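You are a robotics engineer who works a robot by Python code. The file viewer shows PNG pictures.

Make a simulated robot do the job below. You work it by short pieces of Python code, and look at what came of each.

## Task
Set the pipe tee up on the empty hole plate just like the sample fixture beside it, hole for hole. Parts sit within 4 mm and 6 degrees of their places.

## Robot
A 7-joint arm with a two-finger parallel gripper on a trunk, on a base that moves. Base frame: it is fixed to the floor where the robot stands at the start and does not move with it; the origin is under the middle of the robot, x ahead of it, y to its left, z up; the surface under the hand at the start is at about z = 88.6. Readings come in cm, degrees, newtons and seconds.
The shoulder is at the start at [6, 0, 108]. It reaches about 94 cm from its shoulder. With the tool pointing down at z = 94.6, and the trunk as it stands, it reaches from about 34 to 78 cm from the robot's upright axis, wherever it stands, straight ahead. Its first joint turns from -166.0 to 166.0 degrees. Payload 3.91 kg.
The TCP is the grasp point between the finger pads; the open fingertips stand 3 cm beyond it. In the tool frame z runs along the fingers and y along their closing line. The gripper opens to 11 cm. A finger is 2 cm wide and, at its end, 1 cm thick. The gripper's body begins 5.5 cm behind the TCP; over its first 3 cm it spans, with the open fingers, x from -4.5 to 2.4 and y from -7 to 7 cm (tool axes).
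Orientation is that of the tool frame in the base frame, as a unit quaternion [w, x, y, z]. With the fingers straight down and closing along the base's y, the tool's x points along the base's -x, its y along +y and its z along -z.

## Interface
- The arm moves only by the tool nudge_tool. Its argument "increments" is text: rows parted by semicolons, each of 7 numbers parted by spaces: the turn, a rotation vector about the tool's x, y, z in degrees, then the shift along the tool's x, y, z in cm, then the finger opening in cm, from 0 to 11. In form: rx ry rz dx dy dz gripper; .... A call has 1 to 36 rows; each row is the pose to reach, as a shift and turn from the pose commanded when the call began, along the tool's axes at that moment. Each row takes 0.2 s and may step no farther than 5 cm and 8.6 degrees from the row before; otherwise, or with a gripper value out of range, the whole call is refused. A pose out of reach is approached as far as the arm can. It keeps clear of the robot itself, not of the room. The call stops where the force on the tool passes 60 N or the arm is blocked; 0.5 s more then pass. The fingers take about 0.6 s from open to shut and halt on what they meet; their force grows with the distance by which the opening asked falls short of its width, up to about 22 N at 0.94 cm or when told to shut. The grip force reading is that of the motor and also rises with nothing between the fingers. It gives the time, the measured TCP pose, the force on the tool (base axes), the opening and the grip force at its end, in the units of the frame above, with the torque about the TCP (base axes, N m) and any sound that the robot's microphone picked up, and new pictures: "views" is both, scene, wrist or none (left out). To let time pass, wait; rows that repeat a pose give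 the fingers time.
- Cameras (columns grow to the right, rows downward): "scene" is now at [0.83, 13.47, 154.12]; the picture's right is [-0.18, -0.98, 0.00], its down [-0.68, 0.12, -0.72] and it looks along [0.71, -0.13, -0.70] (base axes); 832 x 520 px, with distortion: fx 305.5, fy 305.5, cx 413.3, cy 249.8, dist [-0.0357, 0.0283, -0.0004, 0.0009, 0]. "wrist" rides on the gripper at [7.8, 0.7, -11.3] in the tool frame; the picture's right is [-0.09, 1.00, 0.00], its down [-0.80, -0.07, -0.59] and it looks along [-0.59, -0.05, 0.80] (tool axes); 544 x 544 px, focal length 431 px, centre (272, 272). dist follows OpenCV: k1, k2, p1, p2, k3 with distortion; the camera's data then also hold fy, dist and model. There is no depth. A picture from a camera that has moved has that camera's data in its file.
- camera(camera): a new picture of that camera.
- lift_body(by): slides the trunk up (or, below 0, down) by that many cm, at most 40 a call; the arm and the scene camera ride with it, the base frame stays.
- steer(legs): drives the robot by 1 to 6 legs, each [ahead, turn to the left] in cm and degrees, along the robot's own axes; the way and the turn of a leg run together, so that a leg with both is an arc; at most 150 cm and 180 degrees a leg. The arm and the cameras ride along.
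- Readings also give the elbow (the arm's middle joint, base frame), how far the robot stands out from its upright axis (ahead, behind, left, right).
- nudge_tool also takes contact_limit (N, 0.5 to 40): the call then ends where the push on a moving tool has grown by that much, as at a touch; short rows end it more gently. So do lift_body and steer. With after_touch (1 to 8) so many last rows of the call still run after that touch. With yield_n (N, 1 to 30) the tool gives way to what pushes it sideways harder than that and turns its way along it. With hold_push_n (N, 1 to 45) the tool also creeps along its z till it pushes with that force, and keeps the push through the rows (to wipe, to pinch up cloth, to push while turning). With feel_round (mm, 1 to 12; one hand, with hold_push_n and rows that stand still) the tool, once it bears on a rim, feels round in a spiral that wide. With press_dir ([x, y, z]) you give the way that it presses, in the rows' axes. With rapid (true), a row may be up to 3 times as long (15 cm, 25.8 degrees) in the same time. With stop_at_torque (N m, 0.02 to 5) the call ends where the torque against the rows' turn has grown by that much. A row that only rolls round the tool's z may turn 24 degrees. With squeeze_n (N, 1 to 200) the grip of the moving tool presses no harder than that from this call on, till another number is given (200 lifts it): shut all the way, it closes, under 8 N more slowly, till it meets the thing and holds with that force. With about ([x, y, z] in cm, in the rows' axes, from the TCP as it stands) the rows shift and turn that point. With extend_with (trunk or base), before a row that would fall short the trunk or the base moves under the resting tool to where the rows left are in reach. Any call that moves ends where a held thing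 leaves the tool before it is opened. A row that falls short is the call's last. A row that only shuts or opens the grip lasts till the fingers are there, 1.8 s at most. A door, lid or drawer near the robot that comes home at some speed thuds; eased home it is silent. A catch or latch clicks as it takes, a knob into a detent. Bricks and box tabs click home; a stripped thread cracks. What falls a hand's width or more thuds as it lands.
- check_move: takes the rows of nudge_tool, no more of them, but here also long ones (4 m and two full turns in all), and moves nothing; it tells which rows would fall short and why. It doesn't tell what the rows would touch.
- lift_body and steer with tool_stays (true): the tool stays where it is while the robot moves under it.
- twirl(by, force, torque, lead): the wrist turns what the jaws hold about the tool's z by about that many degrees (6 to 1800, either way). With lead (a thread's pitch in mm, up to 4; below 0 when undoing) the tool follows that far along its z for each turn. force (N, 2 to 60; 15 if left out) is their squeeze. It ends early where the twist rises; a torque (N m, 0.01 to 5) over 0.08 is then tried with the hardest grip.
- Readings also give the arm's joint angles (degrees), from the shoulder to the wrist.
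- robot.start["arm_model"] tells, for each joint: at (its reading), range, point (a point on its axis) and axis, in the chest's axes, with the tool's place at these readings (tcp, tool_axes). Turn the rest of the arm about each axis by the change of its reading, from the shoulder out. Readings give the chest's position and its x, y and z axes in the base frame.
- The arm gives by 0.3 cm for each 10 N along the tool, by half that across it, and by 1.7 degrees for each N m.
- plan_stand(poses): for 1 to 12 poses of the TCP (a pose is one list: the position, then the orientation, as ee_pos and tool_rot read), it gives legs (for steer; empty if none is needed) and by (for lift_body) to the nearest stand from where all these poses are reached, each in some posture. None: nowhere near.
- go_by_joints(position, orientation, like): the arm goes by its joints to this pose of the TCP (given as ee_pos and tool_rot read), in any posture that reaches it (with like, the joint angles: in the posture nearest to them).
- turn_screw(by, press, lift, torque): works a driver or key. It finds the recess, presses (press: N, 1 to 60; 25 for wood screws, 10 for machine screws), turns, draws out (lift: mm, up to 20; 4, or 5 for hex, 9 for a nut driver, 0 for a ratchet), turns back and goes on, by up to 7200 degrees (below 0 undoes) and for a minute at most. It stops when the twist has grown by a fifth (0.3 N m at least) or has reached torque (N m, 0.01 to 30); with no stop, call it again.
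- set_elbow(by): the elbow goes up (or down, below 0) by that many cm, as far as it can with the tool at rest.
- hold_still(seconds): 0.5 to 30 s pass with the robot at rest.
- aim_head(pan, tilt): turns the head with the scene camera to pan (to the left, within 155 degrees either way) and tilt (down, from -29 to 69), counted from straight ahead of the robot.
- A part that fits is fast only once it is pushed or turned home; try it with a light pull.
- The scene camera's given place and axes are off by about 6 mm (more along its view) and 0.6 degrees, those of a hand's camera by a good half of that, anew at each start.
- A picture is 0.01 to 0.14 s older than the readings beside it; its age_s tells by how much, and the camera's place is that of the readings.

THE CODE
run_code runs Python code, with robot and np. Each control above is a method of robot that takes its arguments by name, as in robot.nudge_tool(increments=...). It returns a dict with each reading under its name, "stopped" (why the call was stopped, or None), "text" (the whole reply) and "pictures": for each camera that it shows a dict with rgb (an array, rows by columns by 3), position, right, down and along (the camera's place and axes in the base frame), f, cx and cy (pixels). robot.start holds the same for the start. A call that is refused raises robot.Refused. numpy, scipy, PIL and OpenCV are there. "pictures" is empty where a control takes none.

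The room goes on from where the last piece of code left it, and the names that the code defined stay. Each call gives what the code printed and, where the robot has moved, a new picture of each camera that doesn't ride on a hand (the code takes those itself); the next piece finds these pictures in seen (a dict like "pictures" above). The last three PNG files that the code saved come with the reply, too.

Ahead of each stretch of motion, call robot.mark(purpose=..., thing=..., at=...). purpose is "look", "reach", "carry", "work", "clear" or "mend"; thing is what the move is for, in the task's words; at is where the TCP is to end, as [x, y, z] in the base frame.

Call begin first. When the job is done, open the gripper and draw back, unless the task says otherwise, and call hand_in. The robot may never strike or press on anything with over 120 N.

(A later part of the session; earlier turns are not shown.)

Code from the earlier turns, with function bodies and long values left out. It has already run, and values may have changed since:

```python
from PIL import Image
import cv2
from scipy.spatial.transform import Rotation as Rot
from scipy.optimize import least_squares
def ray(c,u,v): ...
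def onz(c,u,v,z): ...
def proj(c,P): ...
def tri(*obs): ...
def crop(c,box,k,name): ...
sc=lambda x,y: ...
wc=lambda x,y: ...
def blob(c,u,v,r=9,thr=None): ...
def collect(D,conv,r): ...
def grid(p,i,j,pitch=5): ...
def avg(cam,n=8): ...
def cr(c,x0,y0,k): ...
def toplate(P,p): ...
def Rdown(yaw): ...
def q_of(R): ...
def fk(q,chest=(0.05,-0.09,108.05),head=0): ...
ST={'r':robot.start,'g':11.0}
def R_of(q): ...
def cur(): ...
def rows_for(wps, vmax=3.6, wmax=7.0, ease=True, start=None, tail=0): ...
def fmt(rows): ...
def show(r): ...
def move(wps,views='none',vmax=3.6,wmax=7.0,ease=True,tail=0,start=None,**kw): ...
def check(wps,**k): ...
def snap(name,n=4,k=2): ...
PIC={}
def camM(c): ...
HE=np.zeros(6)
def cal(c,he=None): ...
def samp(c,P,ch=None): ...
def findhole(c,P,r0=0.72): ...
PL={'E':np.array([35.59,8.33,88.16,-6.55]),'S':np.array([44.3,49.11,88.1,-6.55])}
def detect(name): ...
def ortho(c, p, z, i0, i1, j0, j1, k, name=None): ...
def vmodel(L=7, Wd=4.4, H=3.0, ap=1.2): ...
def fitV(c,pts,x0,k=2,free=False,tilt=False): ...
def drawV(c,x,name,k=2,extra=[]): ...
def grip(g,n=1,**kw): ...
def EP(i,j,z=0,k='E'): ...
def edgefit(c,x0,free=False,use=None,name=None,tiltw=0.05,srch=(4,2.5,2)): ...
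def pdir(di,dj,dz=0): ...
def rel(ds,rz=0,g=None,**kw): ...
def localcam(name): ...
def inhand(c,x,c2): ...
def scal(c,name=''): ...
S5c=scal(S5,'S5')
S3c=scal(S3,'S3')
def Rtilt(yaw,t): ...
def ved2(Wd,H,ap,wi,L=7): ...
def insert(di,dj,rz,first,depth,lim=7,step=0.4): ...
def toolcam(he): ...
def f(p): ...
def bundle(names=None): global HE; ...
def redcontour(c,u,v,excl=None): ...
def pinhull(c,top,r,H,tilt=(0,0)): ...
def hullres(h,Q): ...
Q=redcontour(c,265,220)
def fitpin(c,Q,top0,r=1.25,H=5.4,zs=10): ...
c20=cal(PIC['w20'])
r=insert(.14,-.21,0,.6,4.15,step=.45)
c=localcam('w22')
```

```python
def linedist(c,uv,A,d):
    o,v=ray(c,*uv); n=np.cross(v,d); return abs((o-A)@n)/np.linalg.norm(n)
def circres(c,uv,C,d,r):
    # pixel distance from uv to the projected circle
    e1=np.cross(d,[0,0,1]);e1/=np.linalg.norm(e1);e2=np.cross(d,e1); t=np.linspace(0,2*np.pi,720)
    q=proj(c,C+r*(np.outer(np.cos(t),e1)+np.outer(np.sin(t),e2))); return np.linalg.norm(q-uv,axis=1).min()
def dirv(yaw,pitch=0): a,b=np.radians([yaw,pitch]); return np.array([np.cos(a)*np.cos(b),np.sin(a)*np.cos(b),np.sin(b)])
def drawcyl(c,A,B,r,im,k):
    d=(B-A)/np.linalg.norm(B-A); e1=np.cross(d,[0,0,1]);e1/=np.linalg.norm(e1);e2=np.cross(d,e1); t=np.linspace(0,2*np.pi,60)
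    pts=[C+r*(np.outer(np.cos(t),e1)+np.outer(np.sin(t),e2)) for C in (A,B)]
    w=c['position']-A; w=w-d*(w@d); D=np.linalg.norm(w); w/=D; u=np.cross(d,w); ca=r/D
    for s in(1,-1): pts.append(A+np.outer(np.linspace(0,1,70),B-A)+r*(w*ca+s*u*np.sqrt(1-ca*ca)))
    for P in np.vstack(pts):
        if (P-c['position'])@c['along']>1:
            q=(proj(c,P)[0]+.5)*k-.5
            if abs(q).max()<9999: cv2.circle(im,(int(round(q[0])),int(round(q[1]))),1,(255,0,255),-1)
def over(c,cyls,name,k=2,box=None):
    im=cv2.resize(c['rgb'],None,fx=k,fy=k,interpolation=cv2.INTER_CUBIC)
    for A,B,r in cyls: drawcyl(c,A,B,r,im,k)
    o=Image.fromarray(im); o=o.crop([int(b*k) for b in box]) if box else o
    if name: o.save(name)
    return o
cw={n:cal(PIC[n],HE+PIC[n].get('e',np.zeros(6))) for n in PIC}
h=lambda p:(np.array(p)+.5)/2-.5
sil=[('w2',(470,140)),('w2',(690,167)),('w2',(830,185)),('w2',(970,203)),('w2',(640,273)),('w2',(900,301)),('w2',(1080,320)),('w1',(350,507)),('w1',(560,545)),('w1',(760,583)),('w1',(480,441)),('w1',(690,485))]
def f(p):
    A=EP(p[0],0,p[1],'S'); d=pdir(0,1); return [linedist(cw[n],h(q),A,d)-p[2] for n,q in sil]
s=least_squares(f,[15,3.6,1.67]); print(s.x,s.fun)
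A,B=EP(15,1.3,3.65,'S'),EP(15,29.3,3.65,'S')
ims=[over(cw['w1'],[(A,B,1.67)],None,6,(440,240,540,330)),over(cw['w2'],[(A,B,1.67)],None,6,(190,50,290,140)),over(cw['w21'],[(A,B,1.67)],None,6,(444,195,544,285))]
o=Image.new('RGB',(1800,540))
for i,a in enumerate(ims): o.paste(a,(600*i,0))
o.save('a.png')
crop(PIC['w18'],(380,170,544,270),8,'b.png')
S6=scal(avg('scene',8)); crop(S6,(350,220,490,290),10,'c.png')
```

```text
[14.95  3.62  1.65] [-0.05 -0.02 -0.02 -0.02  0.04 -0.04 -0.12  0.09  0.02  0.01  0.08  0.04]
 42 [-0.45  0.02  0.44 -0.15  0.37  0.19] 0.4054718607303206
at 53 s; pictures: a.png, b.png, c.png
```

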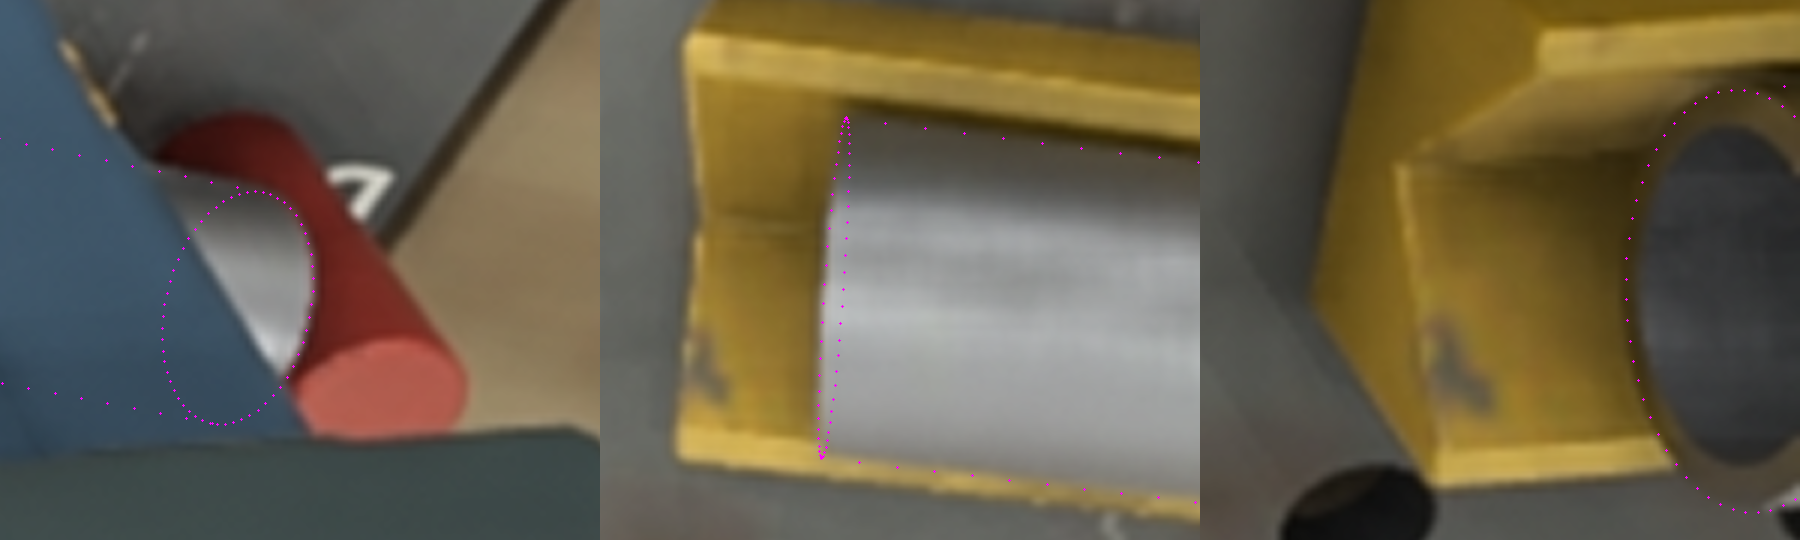

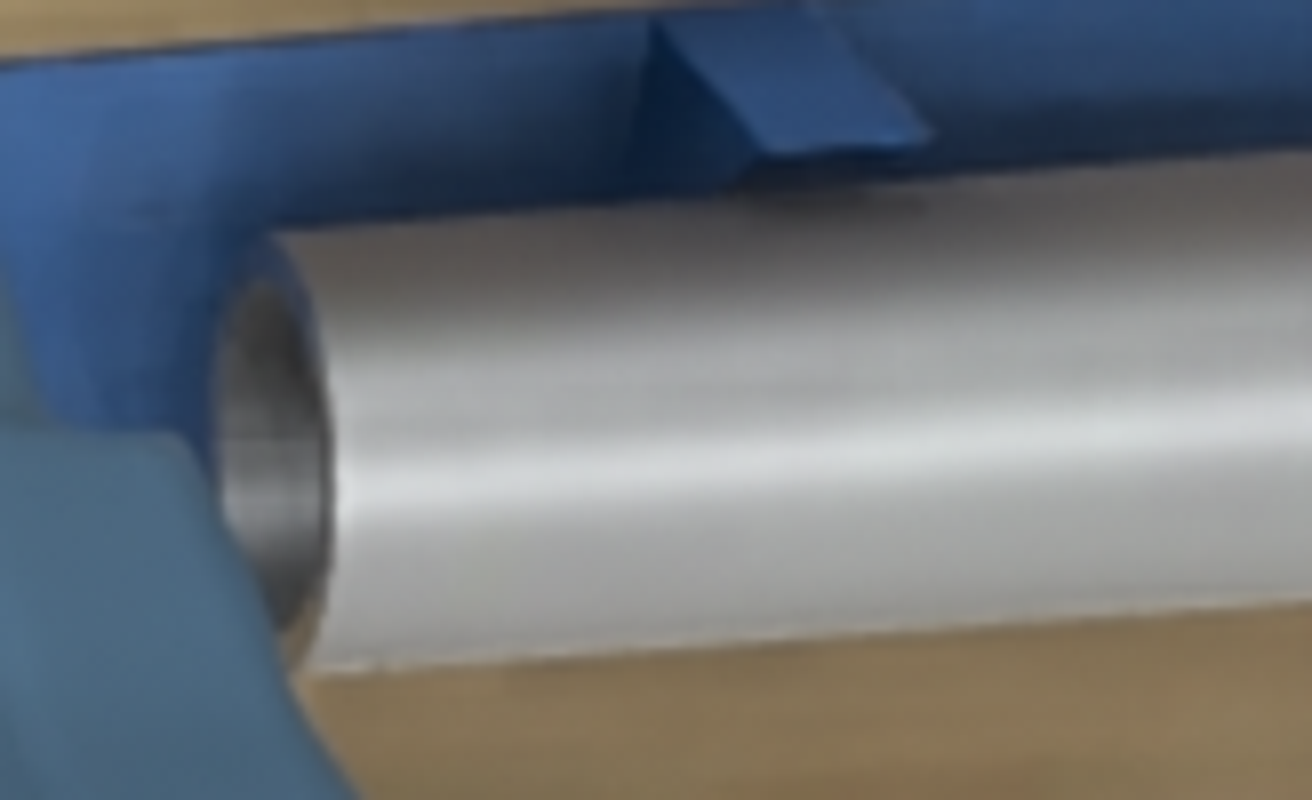

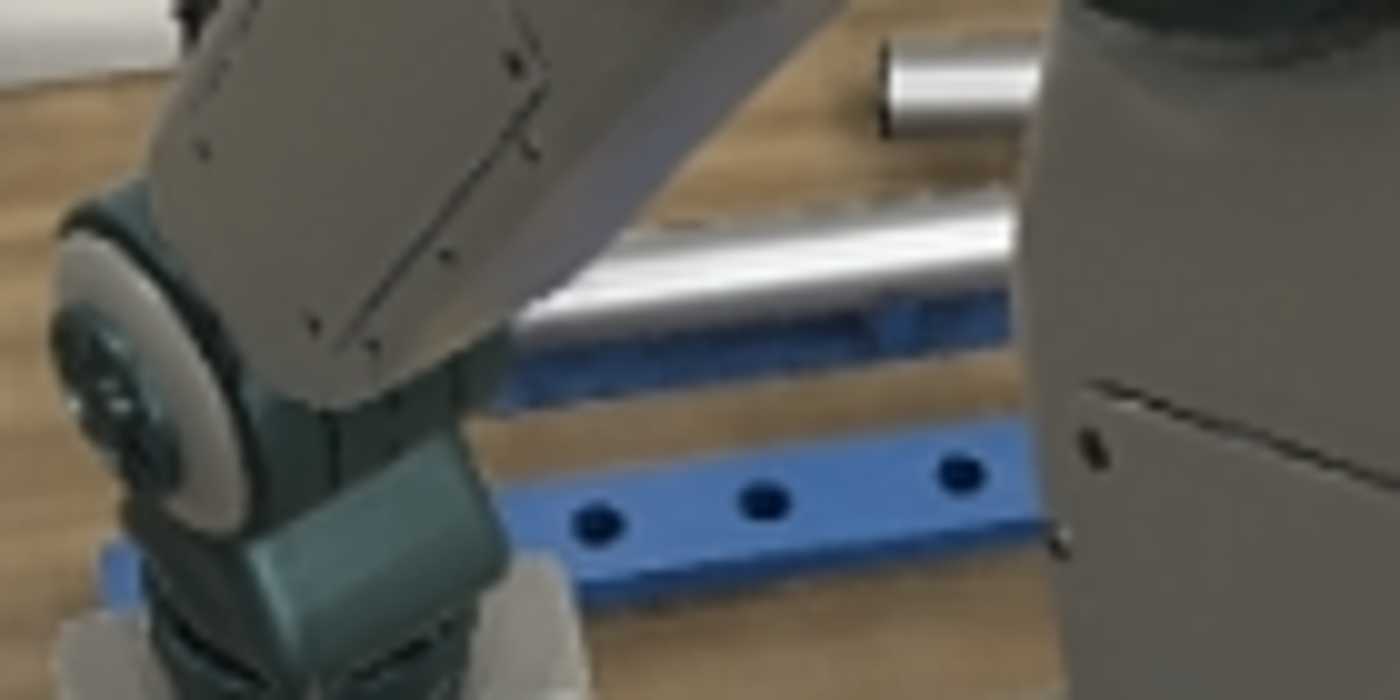

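```python
b8=lambda p:np.array([380,170])+(np.array(p)+.5)/8-.5
sil=[('w18',b8((300,232))),('w18',b8((650,200))),('w18',b8((1290,150))),('w18',b8((330,676))),('w18',b8((800,640))),('w18',b8((1290,600))),('w2',h((10,565))),('w2',h((130,575))),('w2',h((10,633))),('w2',h((90,639))),('w19',h((900,513))),('w19',h((1080,499)))]
cir=[('w18',b8((335,450))),('w18',b8((318,320))),('w18',b8((322,610))),('w19',h((909,580))),('w19',h((862,570)))]
def f(p):
    d=dirv(p[3]); A=p[:3]
    return [linedist(cw[n],q,A,d)-1.67 for n,q in sil]+[circres(cw[n],q,A,d,1.67)*.05 for n,q in cir]+[linedist(S3c,cr(S3c,420,215,10)(*q)[1:],A,d)*.3-1.67*.3 for q in [(20,272),(300,240),(20,377),(300,345)]]
s=least_squares(f,[73,-19.8,88.5,83.4],diff_step=1e-4); print(s.x,s.fun)
LA=s.x[:3]; Ld=dirv(s.x[3]); LB=LA+28*Ld; LC=LA+14*Ld; print(LA,LB,LC)
over(S5c,[(LA,LB,1.67)],'a.png',10,(345,225,425,275)); over(cw['w18'],[(LA,LB,1.67)],'b.png',6,(380,170,544,270))
```

```text
[ 74.46 -19.76  87.37  83.54] [ 0.01  0.04  0.02  0.07  0.07  0.05  0.    0.02  0.02 -0.    0.03  0.04
  0.    0.01  0.01  0.01  0.   -0.02 -0.06  0.01  0.06]
[ 74.46 -19.76  87.37] [77.61  8.06 87.37] [76.03 -5.85 87.37]
at 53 s; pictures: a.png, b.png
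```

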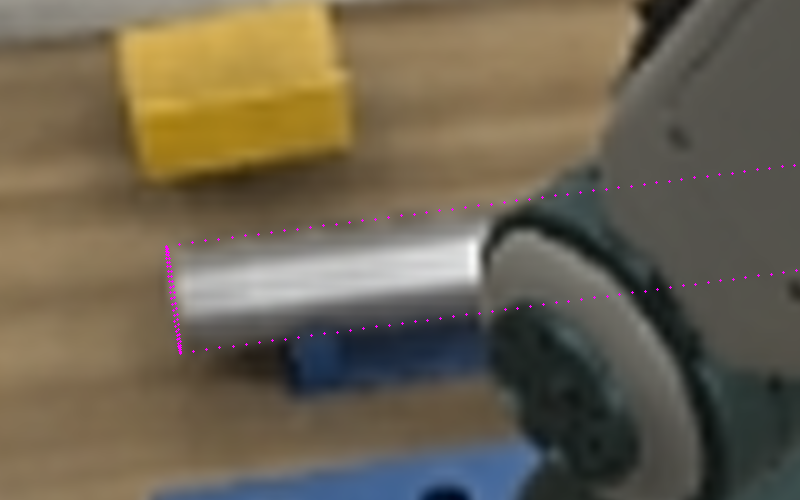

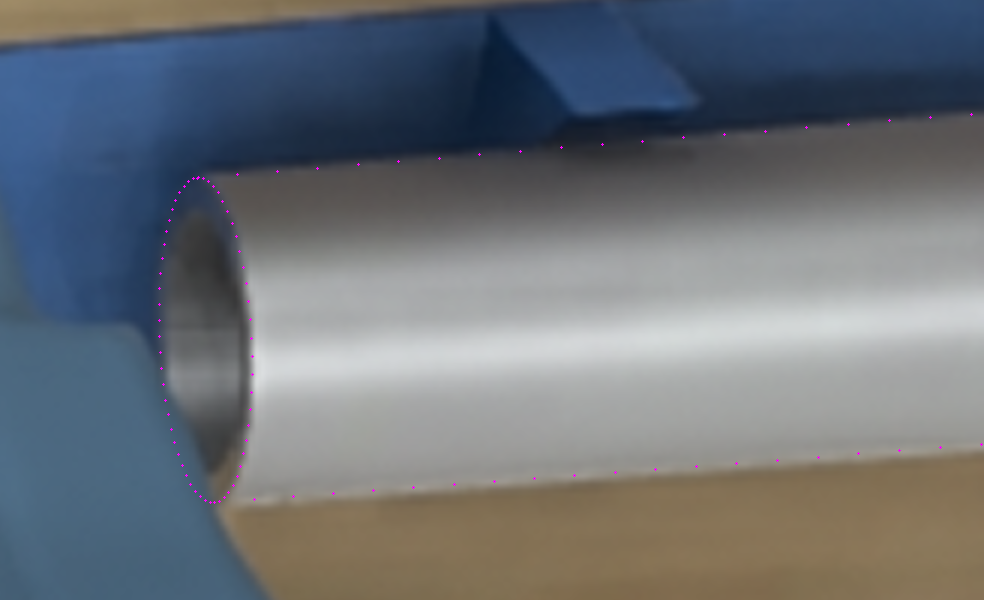

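```python
P,R=cur()
robot.mark(purpose='clear',thing='stop pin in D1',at=list(P+[0,0,4.5]))
r=grip(4.0)
RG=Rdown(83.5); pre=np.r_[LC[:2],94.5]
wp=[(P+[0,0,4.3],R,4.0),([58,3,100],Rdown(25),5),([73,-4.5,98.5],Rdown(78),6.2),(pre,RG,6.2)]
check(wp)
robot.mark(purpose='reach',thing='long pipe',at=list(pre))
r=move(wp)
snap('w23'); c=cal(PIC['w23']); _=over(c,[(LA,LB,1.67)],'w23.png')
```

```text
{'stopped': None, 'clock': 54.0, 'ee_pos': [50.22, 7.04, 93.86], 'force': [0.3, 0.1, 0.9], 'moment': [-0.02, 0.01, 0.01], 'grip_width': 3.97, 'finger_force': 0.0, 'joint angles': [-4.3, 20.5, 16.6, 128.9, -10.8, 32.0, 29.1], 'chest position': [7.43, -0.36, 107.82]} rpy [ 0.1   0.24 -6.54]
every row is in reach
{'stopped': None, 'clock': 58.0, 'ee_pos': [76.04, -5.8, 94.54], 'force': [-0.6, 0.1, -0.2], 'moment': [0.01, 0.03, 0.0], 'grip_width': 6.22, 'finger_force': 0.0, 'joint angles': [14.0, 51.8, 29.2, 73.2, -26.0, 61.1, -72.2], 'chest position': [7.42, -0.36, 107.82]} rpy [-0.32 -0.02 83.68]
at 58 s; pictures: scene, w23.png
```

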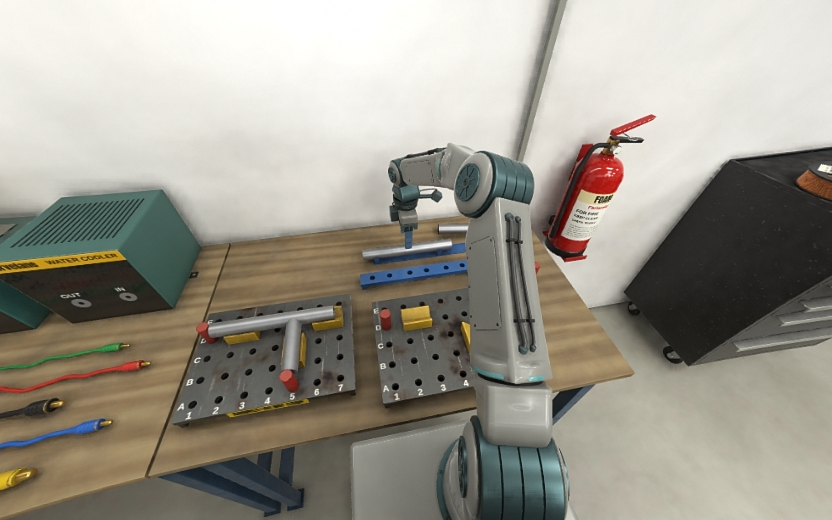

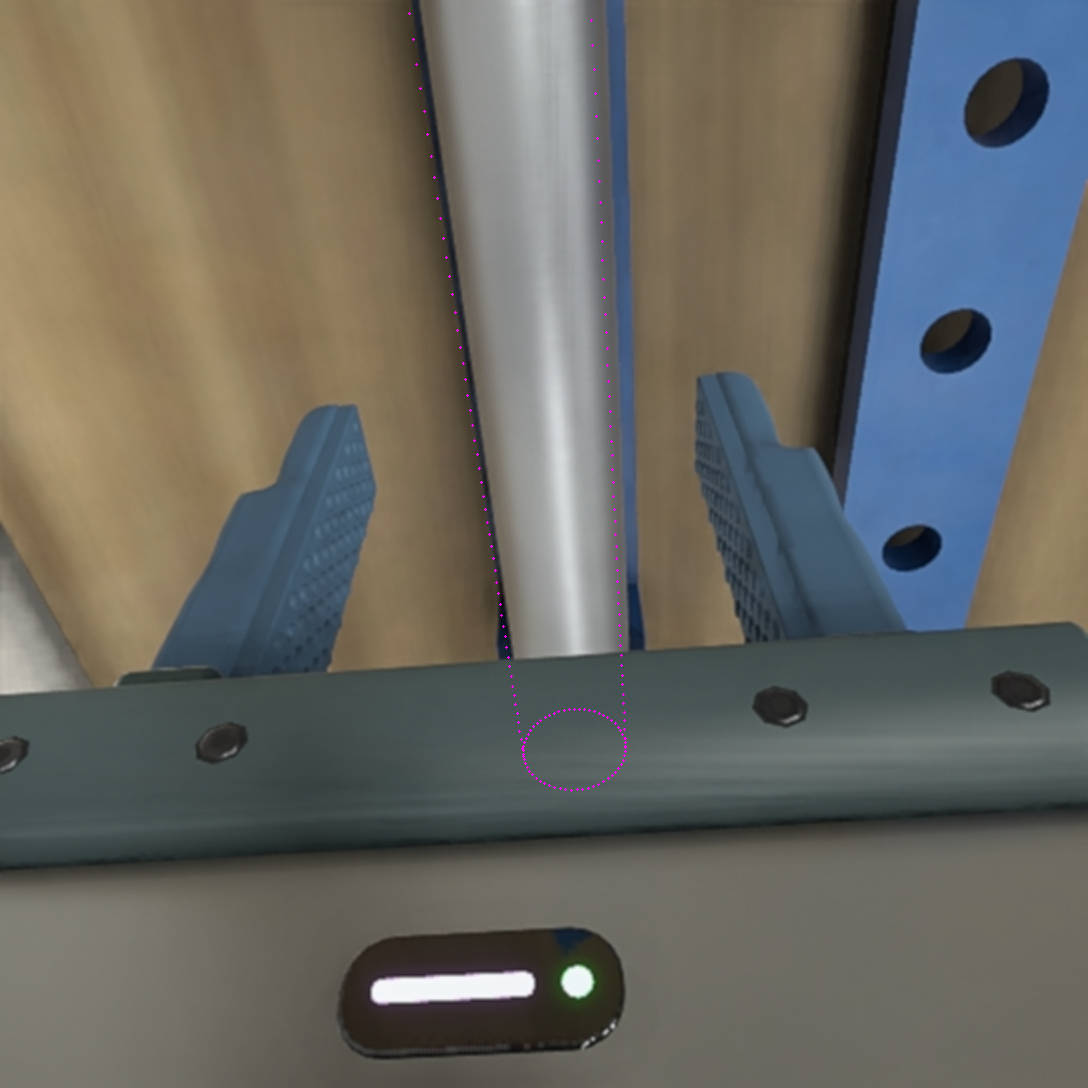

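```python
G=np.array([75.84,-5.83,88.85]); RG=Rdown(83.5)
robot.mark(purpose='reach',thing='long pipe',at=list(G))
r=move([(G,RG,5.2)],vmax=1.8)
if not r['stopped']: r=grip(0)
snap('w24'); c=cal(PIC['w24']); _=over(c,[(LA-[.2,0,0],LB-[.2,0,0],1.67)],'w24.png')
P,R=cur(); print((LC-P)@Ld)
```

```text
{'stopped': None, 'clock': 59.7, 'ee_pos': [75.73, -5.81, 88.93], 'force': [-0.1, -0.1, -0.7], 'moment': [0.03, -0.05, -0.03], 'grip_width': 5.3, 'finger_force': 0.1, 'joint angles': [13.4, 56.2, 27.5, 74.5, -27.3, 55.9, -71.3], 'chest position': [7.43, -0.36, 107.82]} rpy [ 0.26 -0.23 83.68]
{'stopped': None, 'clock': 60.6, 'ee_pos': [75.71, -5.82, 88.97], 'force': [-0.2, 0.4, -0.1], 'moment': [0.05, -0.02, 0.01], 'grip_width': 3.28, 'finger_force': 21.5, 'joint angles': [13.4, 56.1, 27.4, 74.5, -27.2, 56.0, -71.0], 'chest position': [7.42, -0.36, 107.82]} rpy [ 0.25 -0.07 83.35]
0.008661731762475517
at 61 s; pictures: scene, w24.png
```

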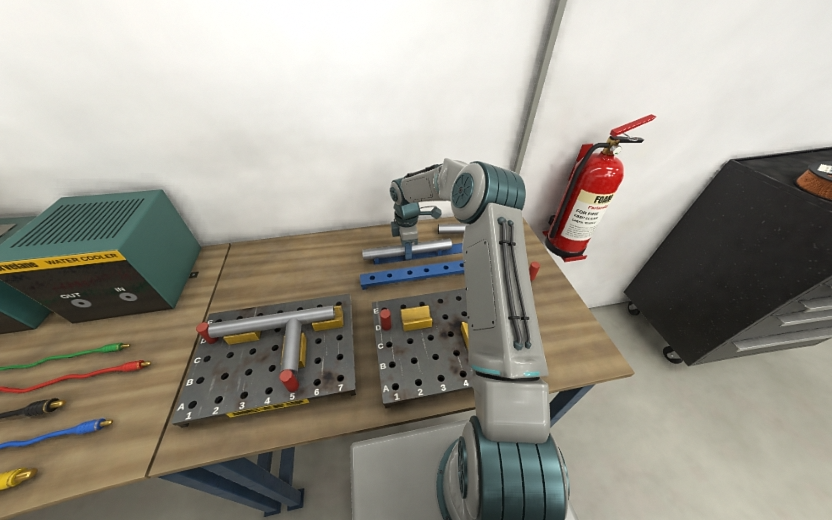

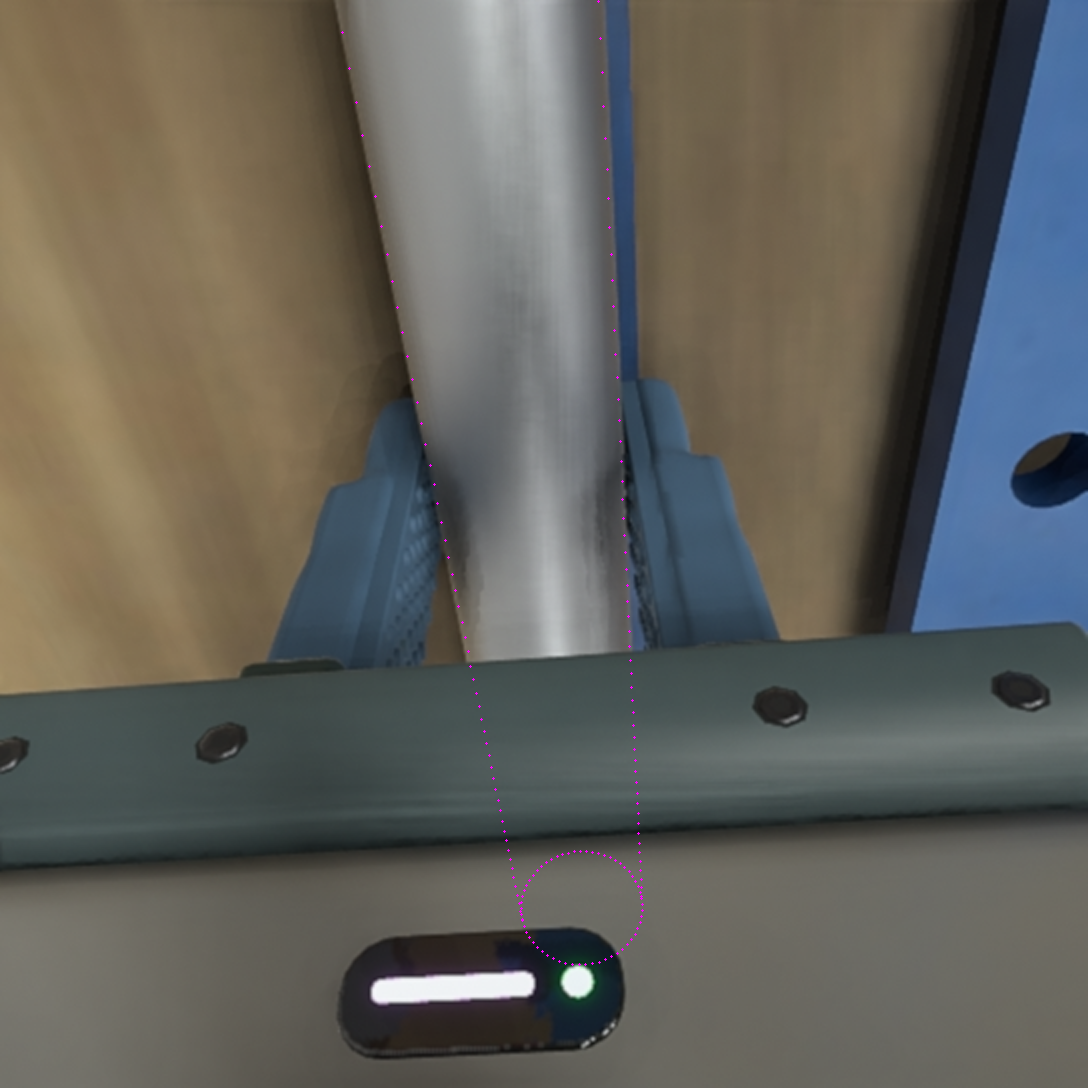

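```python
P,R=cur(); RT=Rdown(PL['E'][3]+90); T=EP(15,16.0,7.0)
wp=[(P+[-.2,0,4.5],R,0),([68,-6.8,98.3],RT,0),(T+pdir(2,0.1,2.8),RT,0),(T,RT,0)]
check(wp)
robot.mark(purpose='carry',thing='long pipe onto the row-D blocks',at=list(T))
r=move(wp,vmax=3.0)
snap('w25'); c=localcam('w25'); 
S7=scal(avg('scene',8))
P,R=cur(); A,B=P+pdir(0,-14,-1.45),P+pdir(0,14,-1.45); print(toplate(P,PL['E']))
_=over(c,[(A,B,1.67)],'w25.png'); _=over(S7,[(A,B,1.67)],'a.png',10,(370,280,520,345))
```

```text
every row is in reach
{'stopped': None, 'clock': 63.9, 'ee_pos': [48.48, -8.94, 95.3], 'force': [0.4, 0.9, -6.7], 'moment': [0.01, -0.01, -0.02], 'grip_width': 3.28, 'finger_force': 22.2, 'joint angles': [36.1, 18.6, 34.0, 131.8, -19.1, 33.9, -77.5], 'chest position': [7.42, -0.4, 107.89]} rpy [-0.09  0.24 83.35]
w25 5 holes r 0.7660450983311622
local [ 0.08 -0.01 -0.06  0.   -0.    0.03] rms 0.2858010220395437
 47 [-0.53  0.09  0.42 -0.07  0.4   0.19] 0.3918429602434041
[15.12 16.04  6.88]
at 64 s; pictures: scene, w25.png, a.png
```

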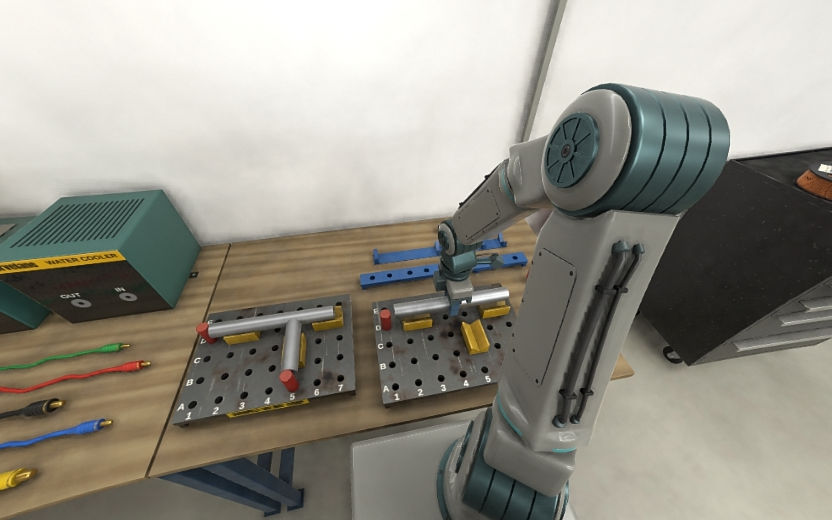

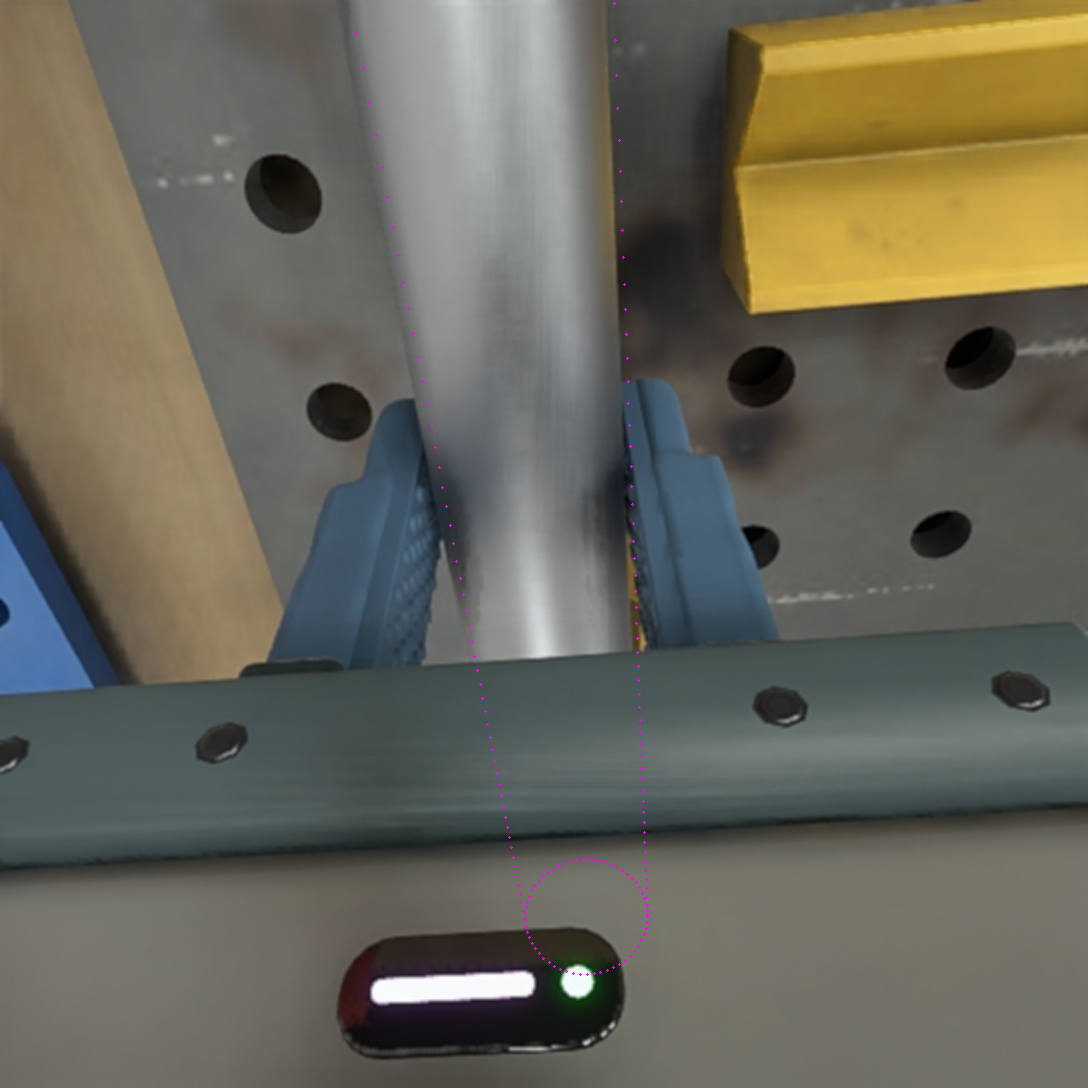

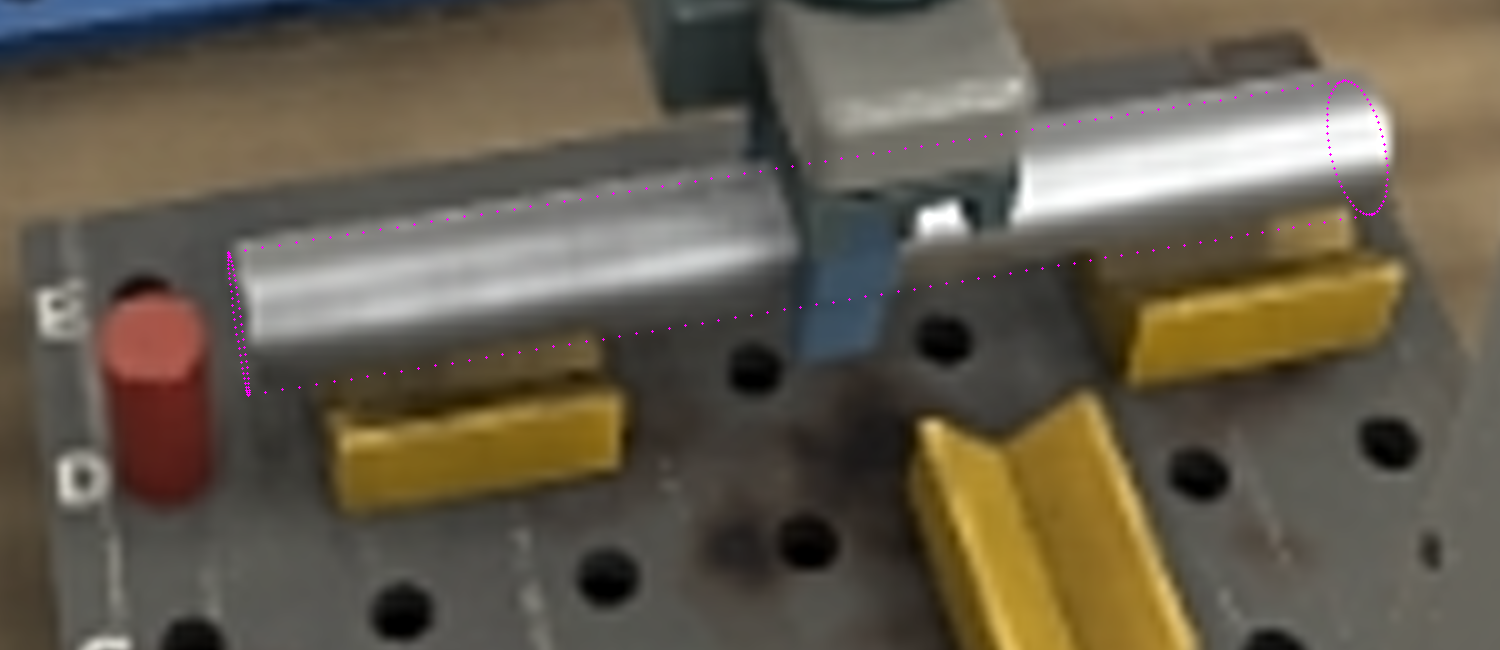

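```python
robot.mark(purpose='carry',thing='long pipe against the D1 pin',at=list(EP(15,15.3,5.1)))
P,R=cur()
seq=[(-.15,0,-.5),(-.24,-.1,-1.1),(-.24,-.3,-1.5),(-.24,-.5,-1.55),(-.24,-.65,-1.55),(-.24,-.8,-1.55),(-.24,-.92,-1.55),(-.24,-1.04,-1.55),(-.24,-1.16,-1.55)]
rows=[[0,0,0]+list(R.inv().apply(pdir(*q)))+[0] for q in seq]
r=robot.nudge_tool(increments=fmt(rows),views='none',contact_limit=3); ST['r']=r; show(r)
snap('w26'); c=localcam('w26'); S7=scal(avg('scene',8))
P,R=cur(); A,B=P+pdir(0,-14,-1.45),P+pdir(0,14,-1.45); print(toplate(P,PL['E']))
_=over(c,[(A,B,1.67)],'w26.png'); _=over(S7,[(EP(15,1.3,3.63),EP(15,29.3,3.63),1.67)],'a.png',10,(370,280,520,345))
```

```text
{'stopped': None, 'clock': 66.0, 'ee_pos': [48.46, -7.86, 93.86], 'force': [-0.2, -1.9, -6.4], 'moment': [-0.02, -0.01, 0.06], 'grip_width': 3.28, 'finger_force': 21.9, 'joint angles': [32.9, 20.4, 32.4, 132.9, -21.5, 31.3, -73.5], 'chest position': [7.4, -0.41, 107.89]} rpy [-0.09  0.08 83.35]
w26 5 holes r 0.7707289905628245
local [-0.06  0.02 -0.04  0.01 -0.04 -0.01] rms 0.22856675217369554
 52 [-0.36  0.03  0.51 -0.23  0.39  0.19] 0.5204992331768684
[14.98 14.97  5.44]
at 66 s; pictures: scene, w26.png, a.png
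```

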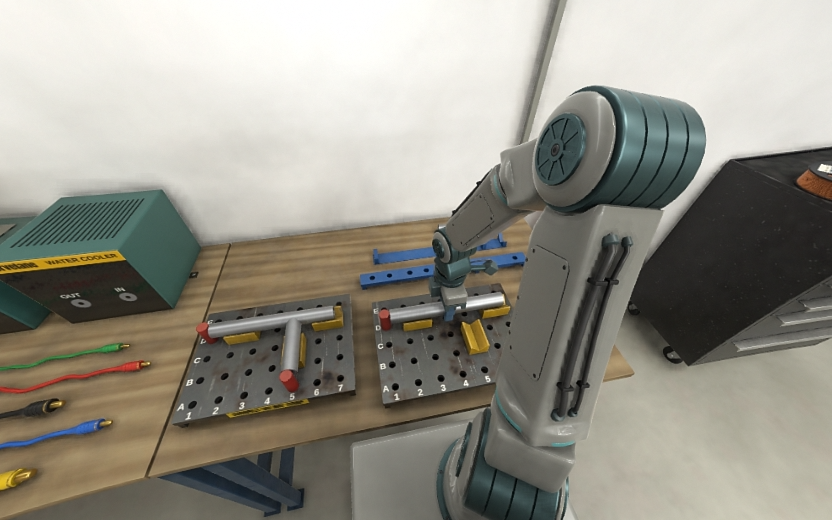

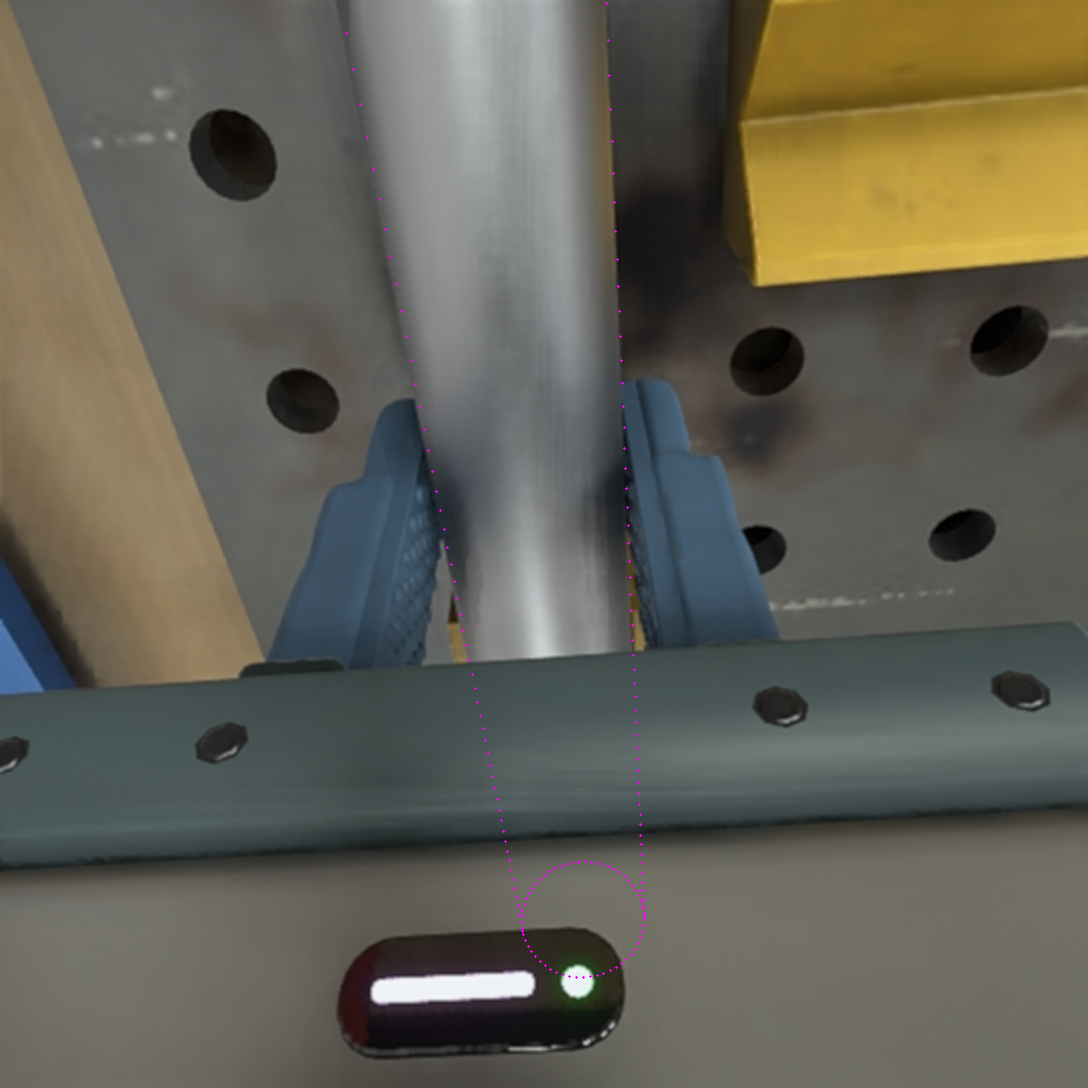

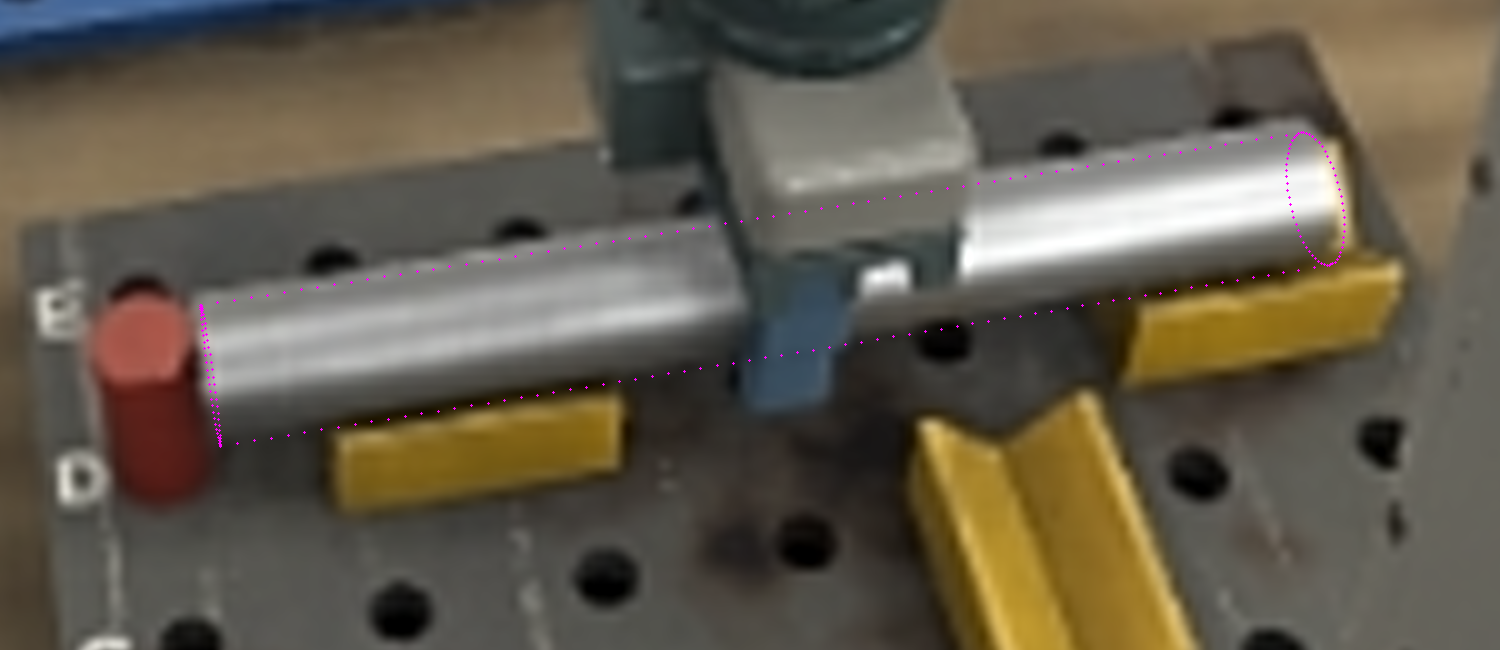

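```python
P,R=cur()
seq=[(0,.2,-.05),(0,.31,-.15),(0,.31,-.3),(0,.31,-.45),(0,.31,-.6),(0,.31,-.72)]
rows=[[0,0,0]+list(R.inv().apply(pdir(*q)))+[0] for q in seq]
r=robot.nudge_tool(increments=fmt(rows),views='none',contact_limit=6); ST['r']=r; show(r)
snap('w27'); c=localcam('w27'); S7=scal(avg('scene',8))
P,R=cur(); print(toplate(P,PL['E']))
_=over(c,[(EP(15,1.3,3.63),EP(15,29.3,3.63),1.67)],'w27.png'); _=over(S7,[(EP(15,1.3,3.63),EP(15,29.3,3.63),1.67)],'a.png',10,(370,280,520,345))
```

```text
{'stopped': "stopped in row 6: the force on the tool changed by as much as was asked; the commanded pose now lies on the row's line, as far along as the tool got", 'clock': 67.9, 'ee_pos': [48.39, -8.11, 93.46], 'force': [0.0, 0.5, -5.1], 'moment': [0.07, -0.03, 0.01], 'grip_width': 3.31, 'finger_force': 22.0, 'joint angles': [32.7, 21.1, 31.8, 133.0, -22.3, 30.6, -73.3], 'chest position': [7.4, -0.4, 107.88]} rpy [-0.01  0.16 83.35]
w27 5 holes r 0.7689535477797635
local [ 0.   -0.04 -0.1   0.05 -0.05 -0.01] rms 0.3550571557521859
 52 [-0.36  0.03  0.5  -0.23  0.39  0.19] 0.5657316475799234
[14.94 15.23  5.04]
at 68 s; pictures: scene, w27.png, a.png
```

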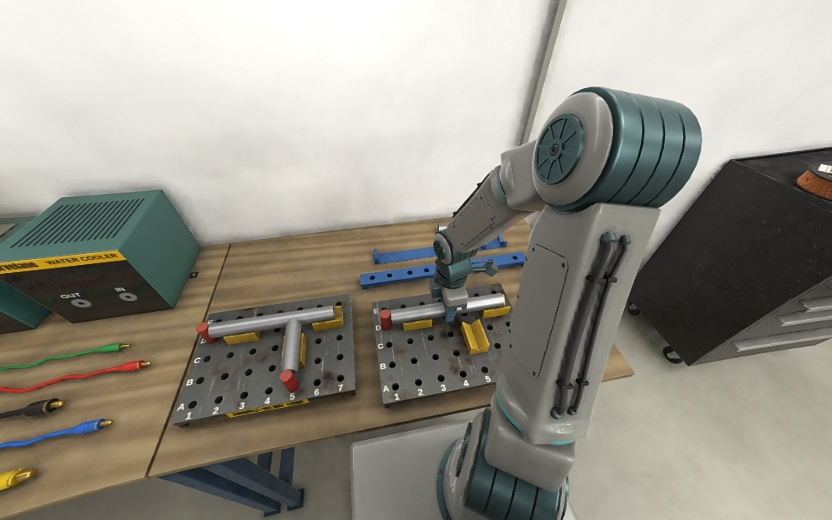

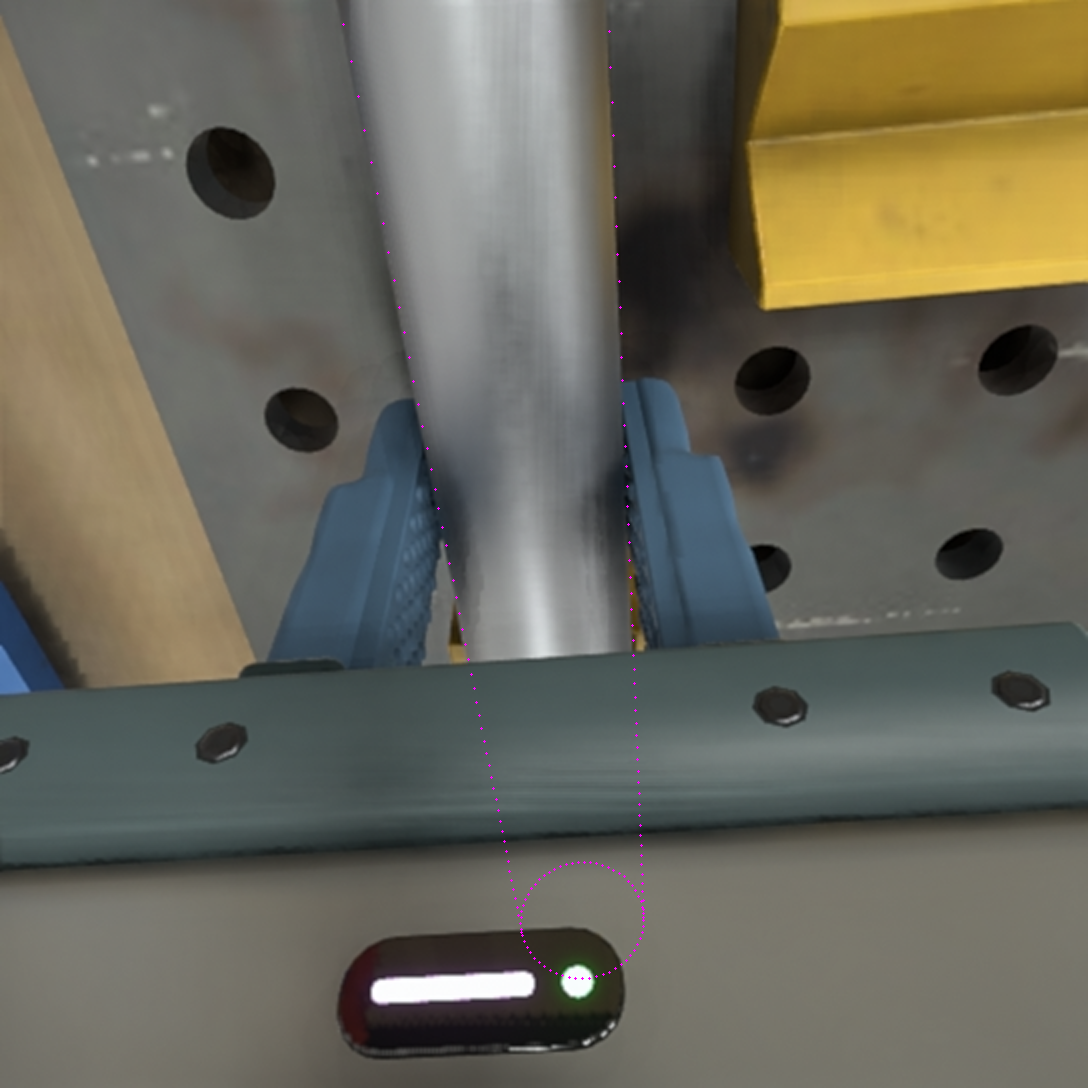

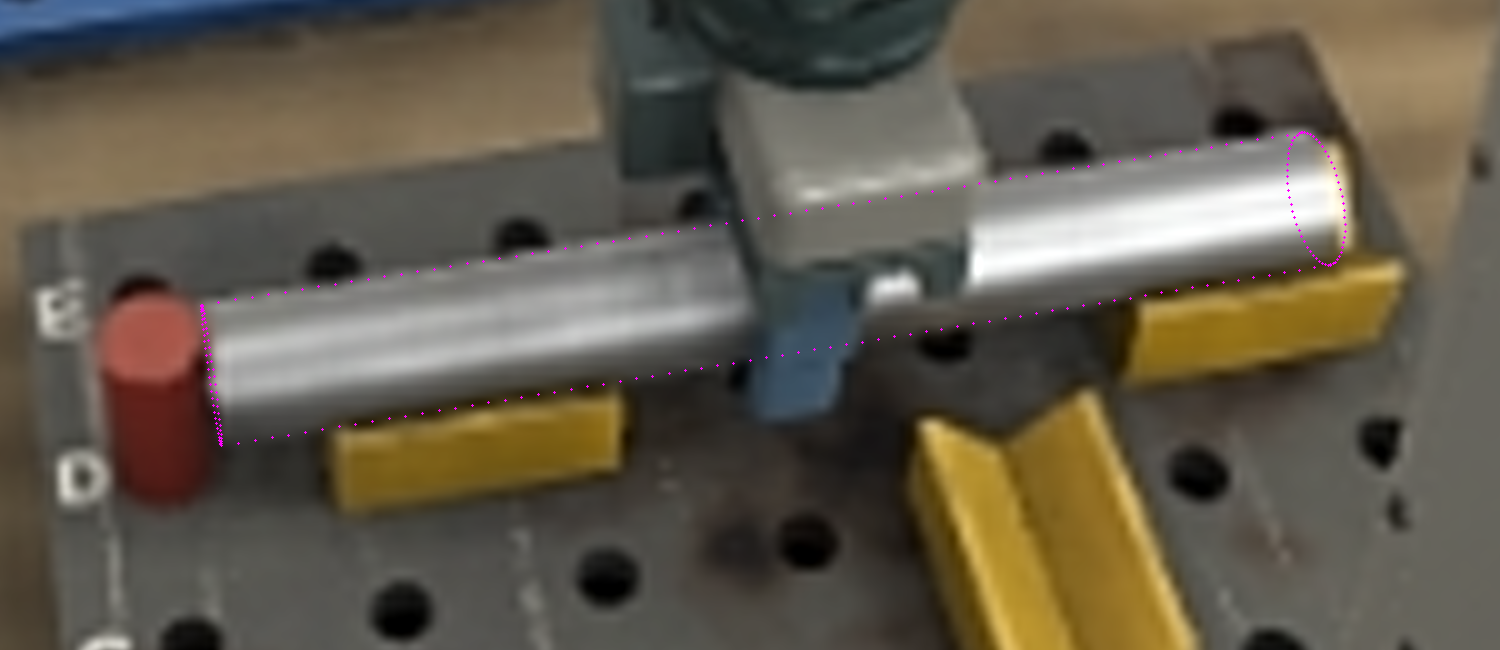

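```python
a8=lambda p:np.array([230,270])+(np.array(p)+.5)/8-.5
s10=lambda p:cr(S3c,420,215,10)(*p)[1:]
def f(p):
    d=dirv(p[3]); A=p[:3]
    return [linedist(cw['w18'],a8(q),A,d)-1.67 for q in [(290,163),(650,180),(1030,197)]]+[.5*(linedist(S3c,s10(q),A,d)-1.67) for q in [(210,92),(520,88),(210,188),(520,183)]]+[circres(S3c,s10((192,140)),A,d,1.67)*.1,(p[2]-86.05)*.5]
s=least_squares(f,[83.7,-19.6,86.05,75],diff_step=1e-4); print(s.x,s.fun)
SA=s.x[:3]; Sd=-dirv(s.x[3]); SC=SA+6*Sd; print(SC)
_=over(S3c,[(SA,SA+12.5*Sd,1.67)],'a.png',16,(430,215,490,245)); _=over(cw['w18'],[(SA,SA+12.5*Sd,1.67)],'b.png',8,(230,270,400,340))
def Rroll(yaw,t): return Rot.from_euler('z',yaw,degrees=True)*Rot.from_euler('x',t,degrees=True)*Rdown(0)
RG=Rroll(s.x[3],-5); print(RG.apply([0,0,1]))
G=SC-RG.apply([0,0,2.55]); P,R=cur(); RT=Rroll(PL['E'][3]+180,-5); T=EP(7.4,20,3.63)-RT.apply([0,0,2.55])
wp=[(P+[0,0,5],R,5),(G-RG.apply([0,0,7]),RG,6),(G,RG,6)]
check(wp)
rows=rows_for(wp+[(G+[-1,0,7],RG,0),([60,-20,101],Rroll(125,-5),0),(T+pdir(-1.5,0,4),RT,0),(T+pdir(-1.5,0,0.3),RT,0),(T,RT,0)],vmax=4.6,wmax=8.2,ease=False)
print(len(rows))
key=[(P+[0,0,5],R),(G-RG.apply([0,0,7]),RG),(G,RG),(G+[-1,0,7],RG),([60,-20,101],Rroll(125,-5)),(T+pdir(-1.5,0,4),RT),(T+pdir(-1.5,0,.3),RT),(T,RT)]
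print(robot.check_move(increments=fmt([list((R.inv()*q).as_rotvec(degrees=True))+list(R.inv().apply(np.array(p)-P))+[3] for p,q in key]))['text'])
```

```text
[ 83.71 -19.52  86.04  74.51] [-0.01 -0.    0.01 -0.   -0.03 -0.02  0.    0.   -0.  ]
[ 82.11 -25.3   86.04]
[ 0.08 -0.02 -1.  ]
every row is in reach
36
every row is in reach
at 68 s; pictures: scene, a.png, b.png
```

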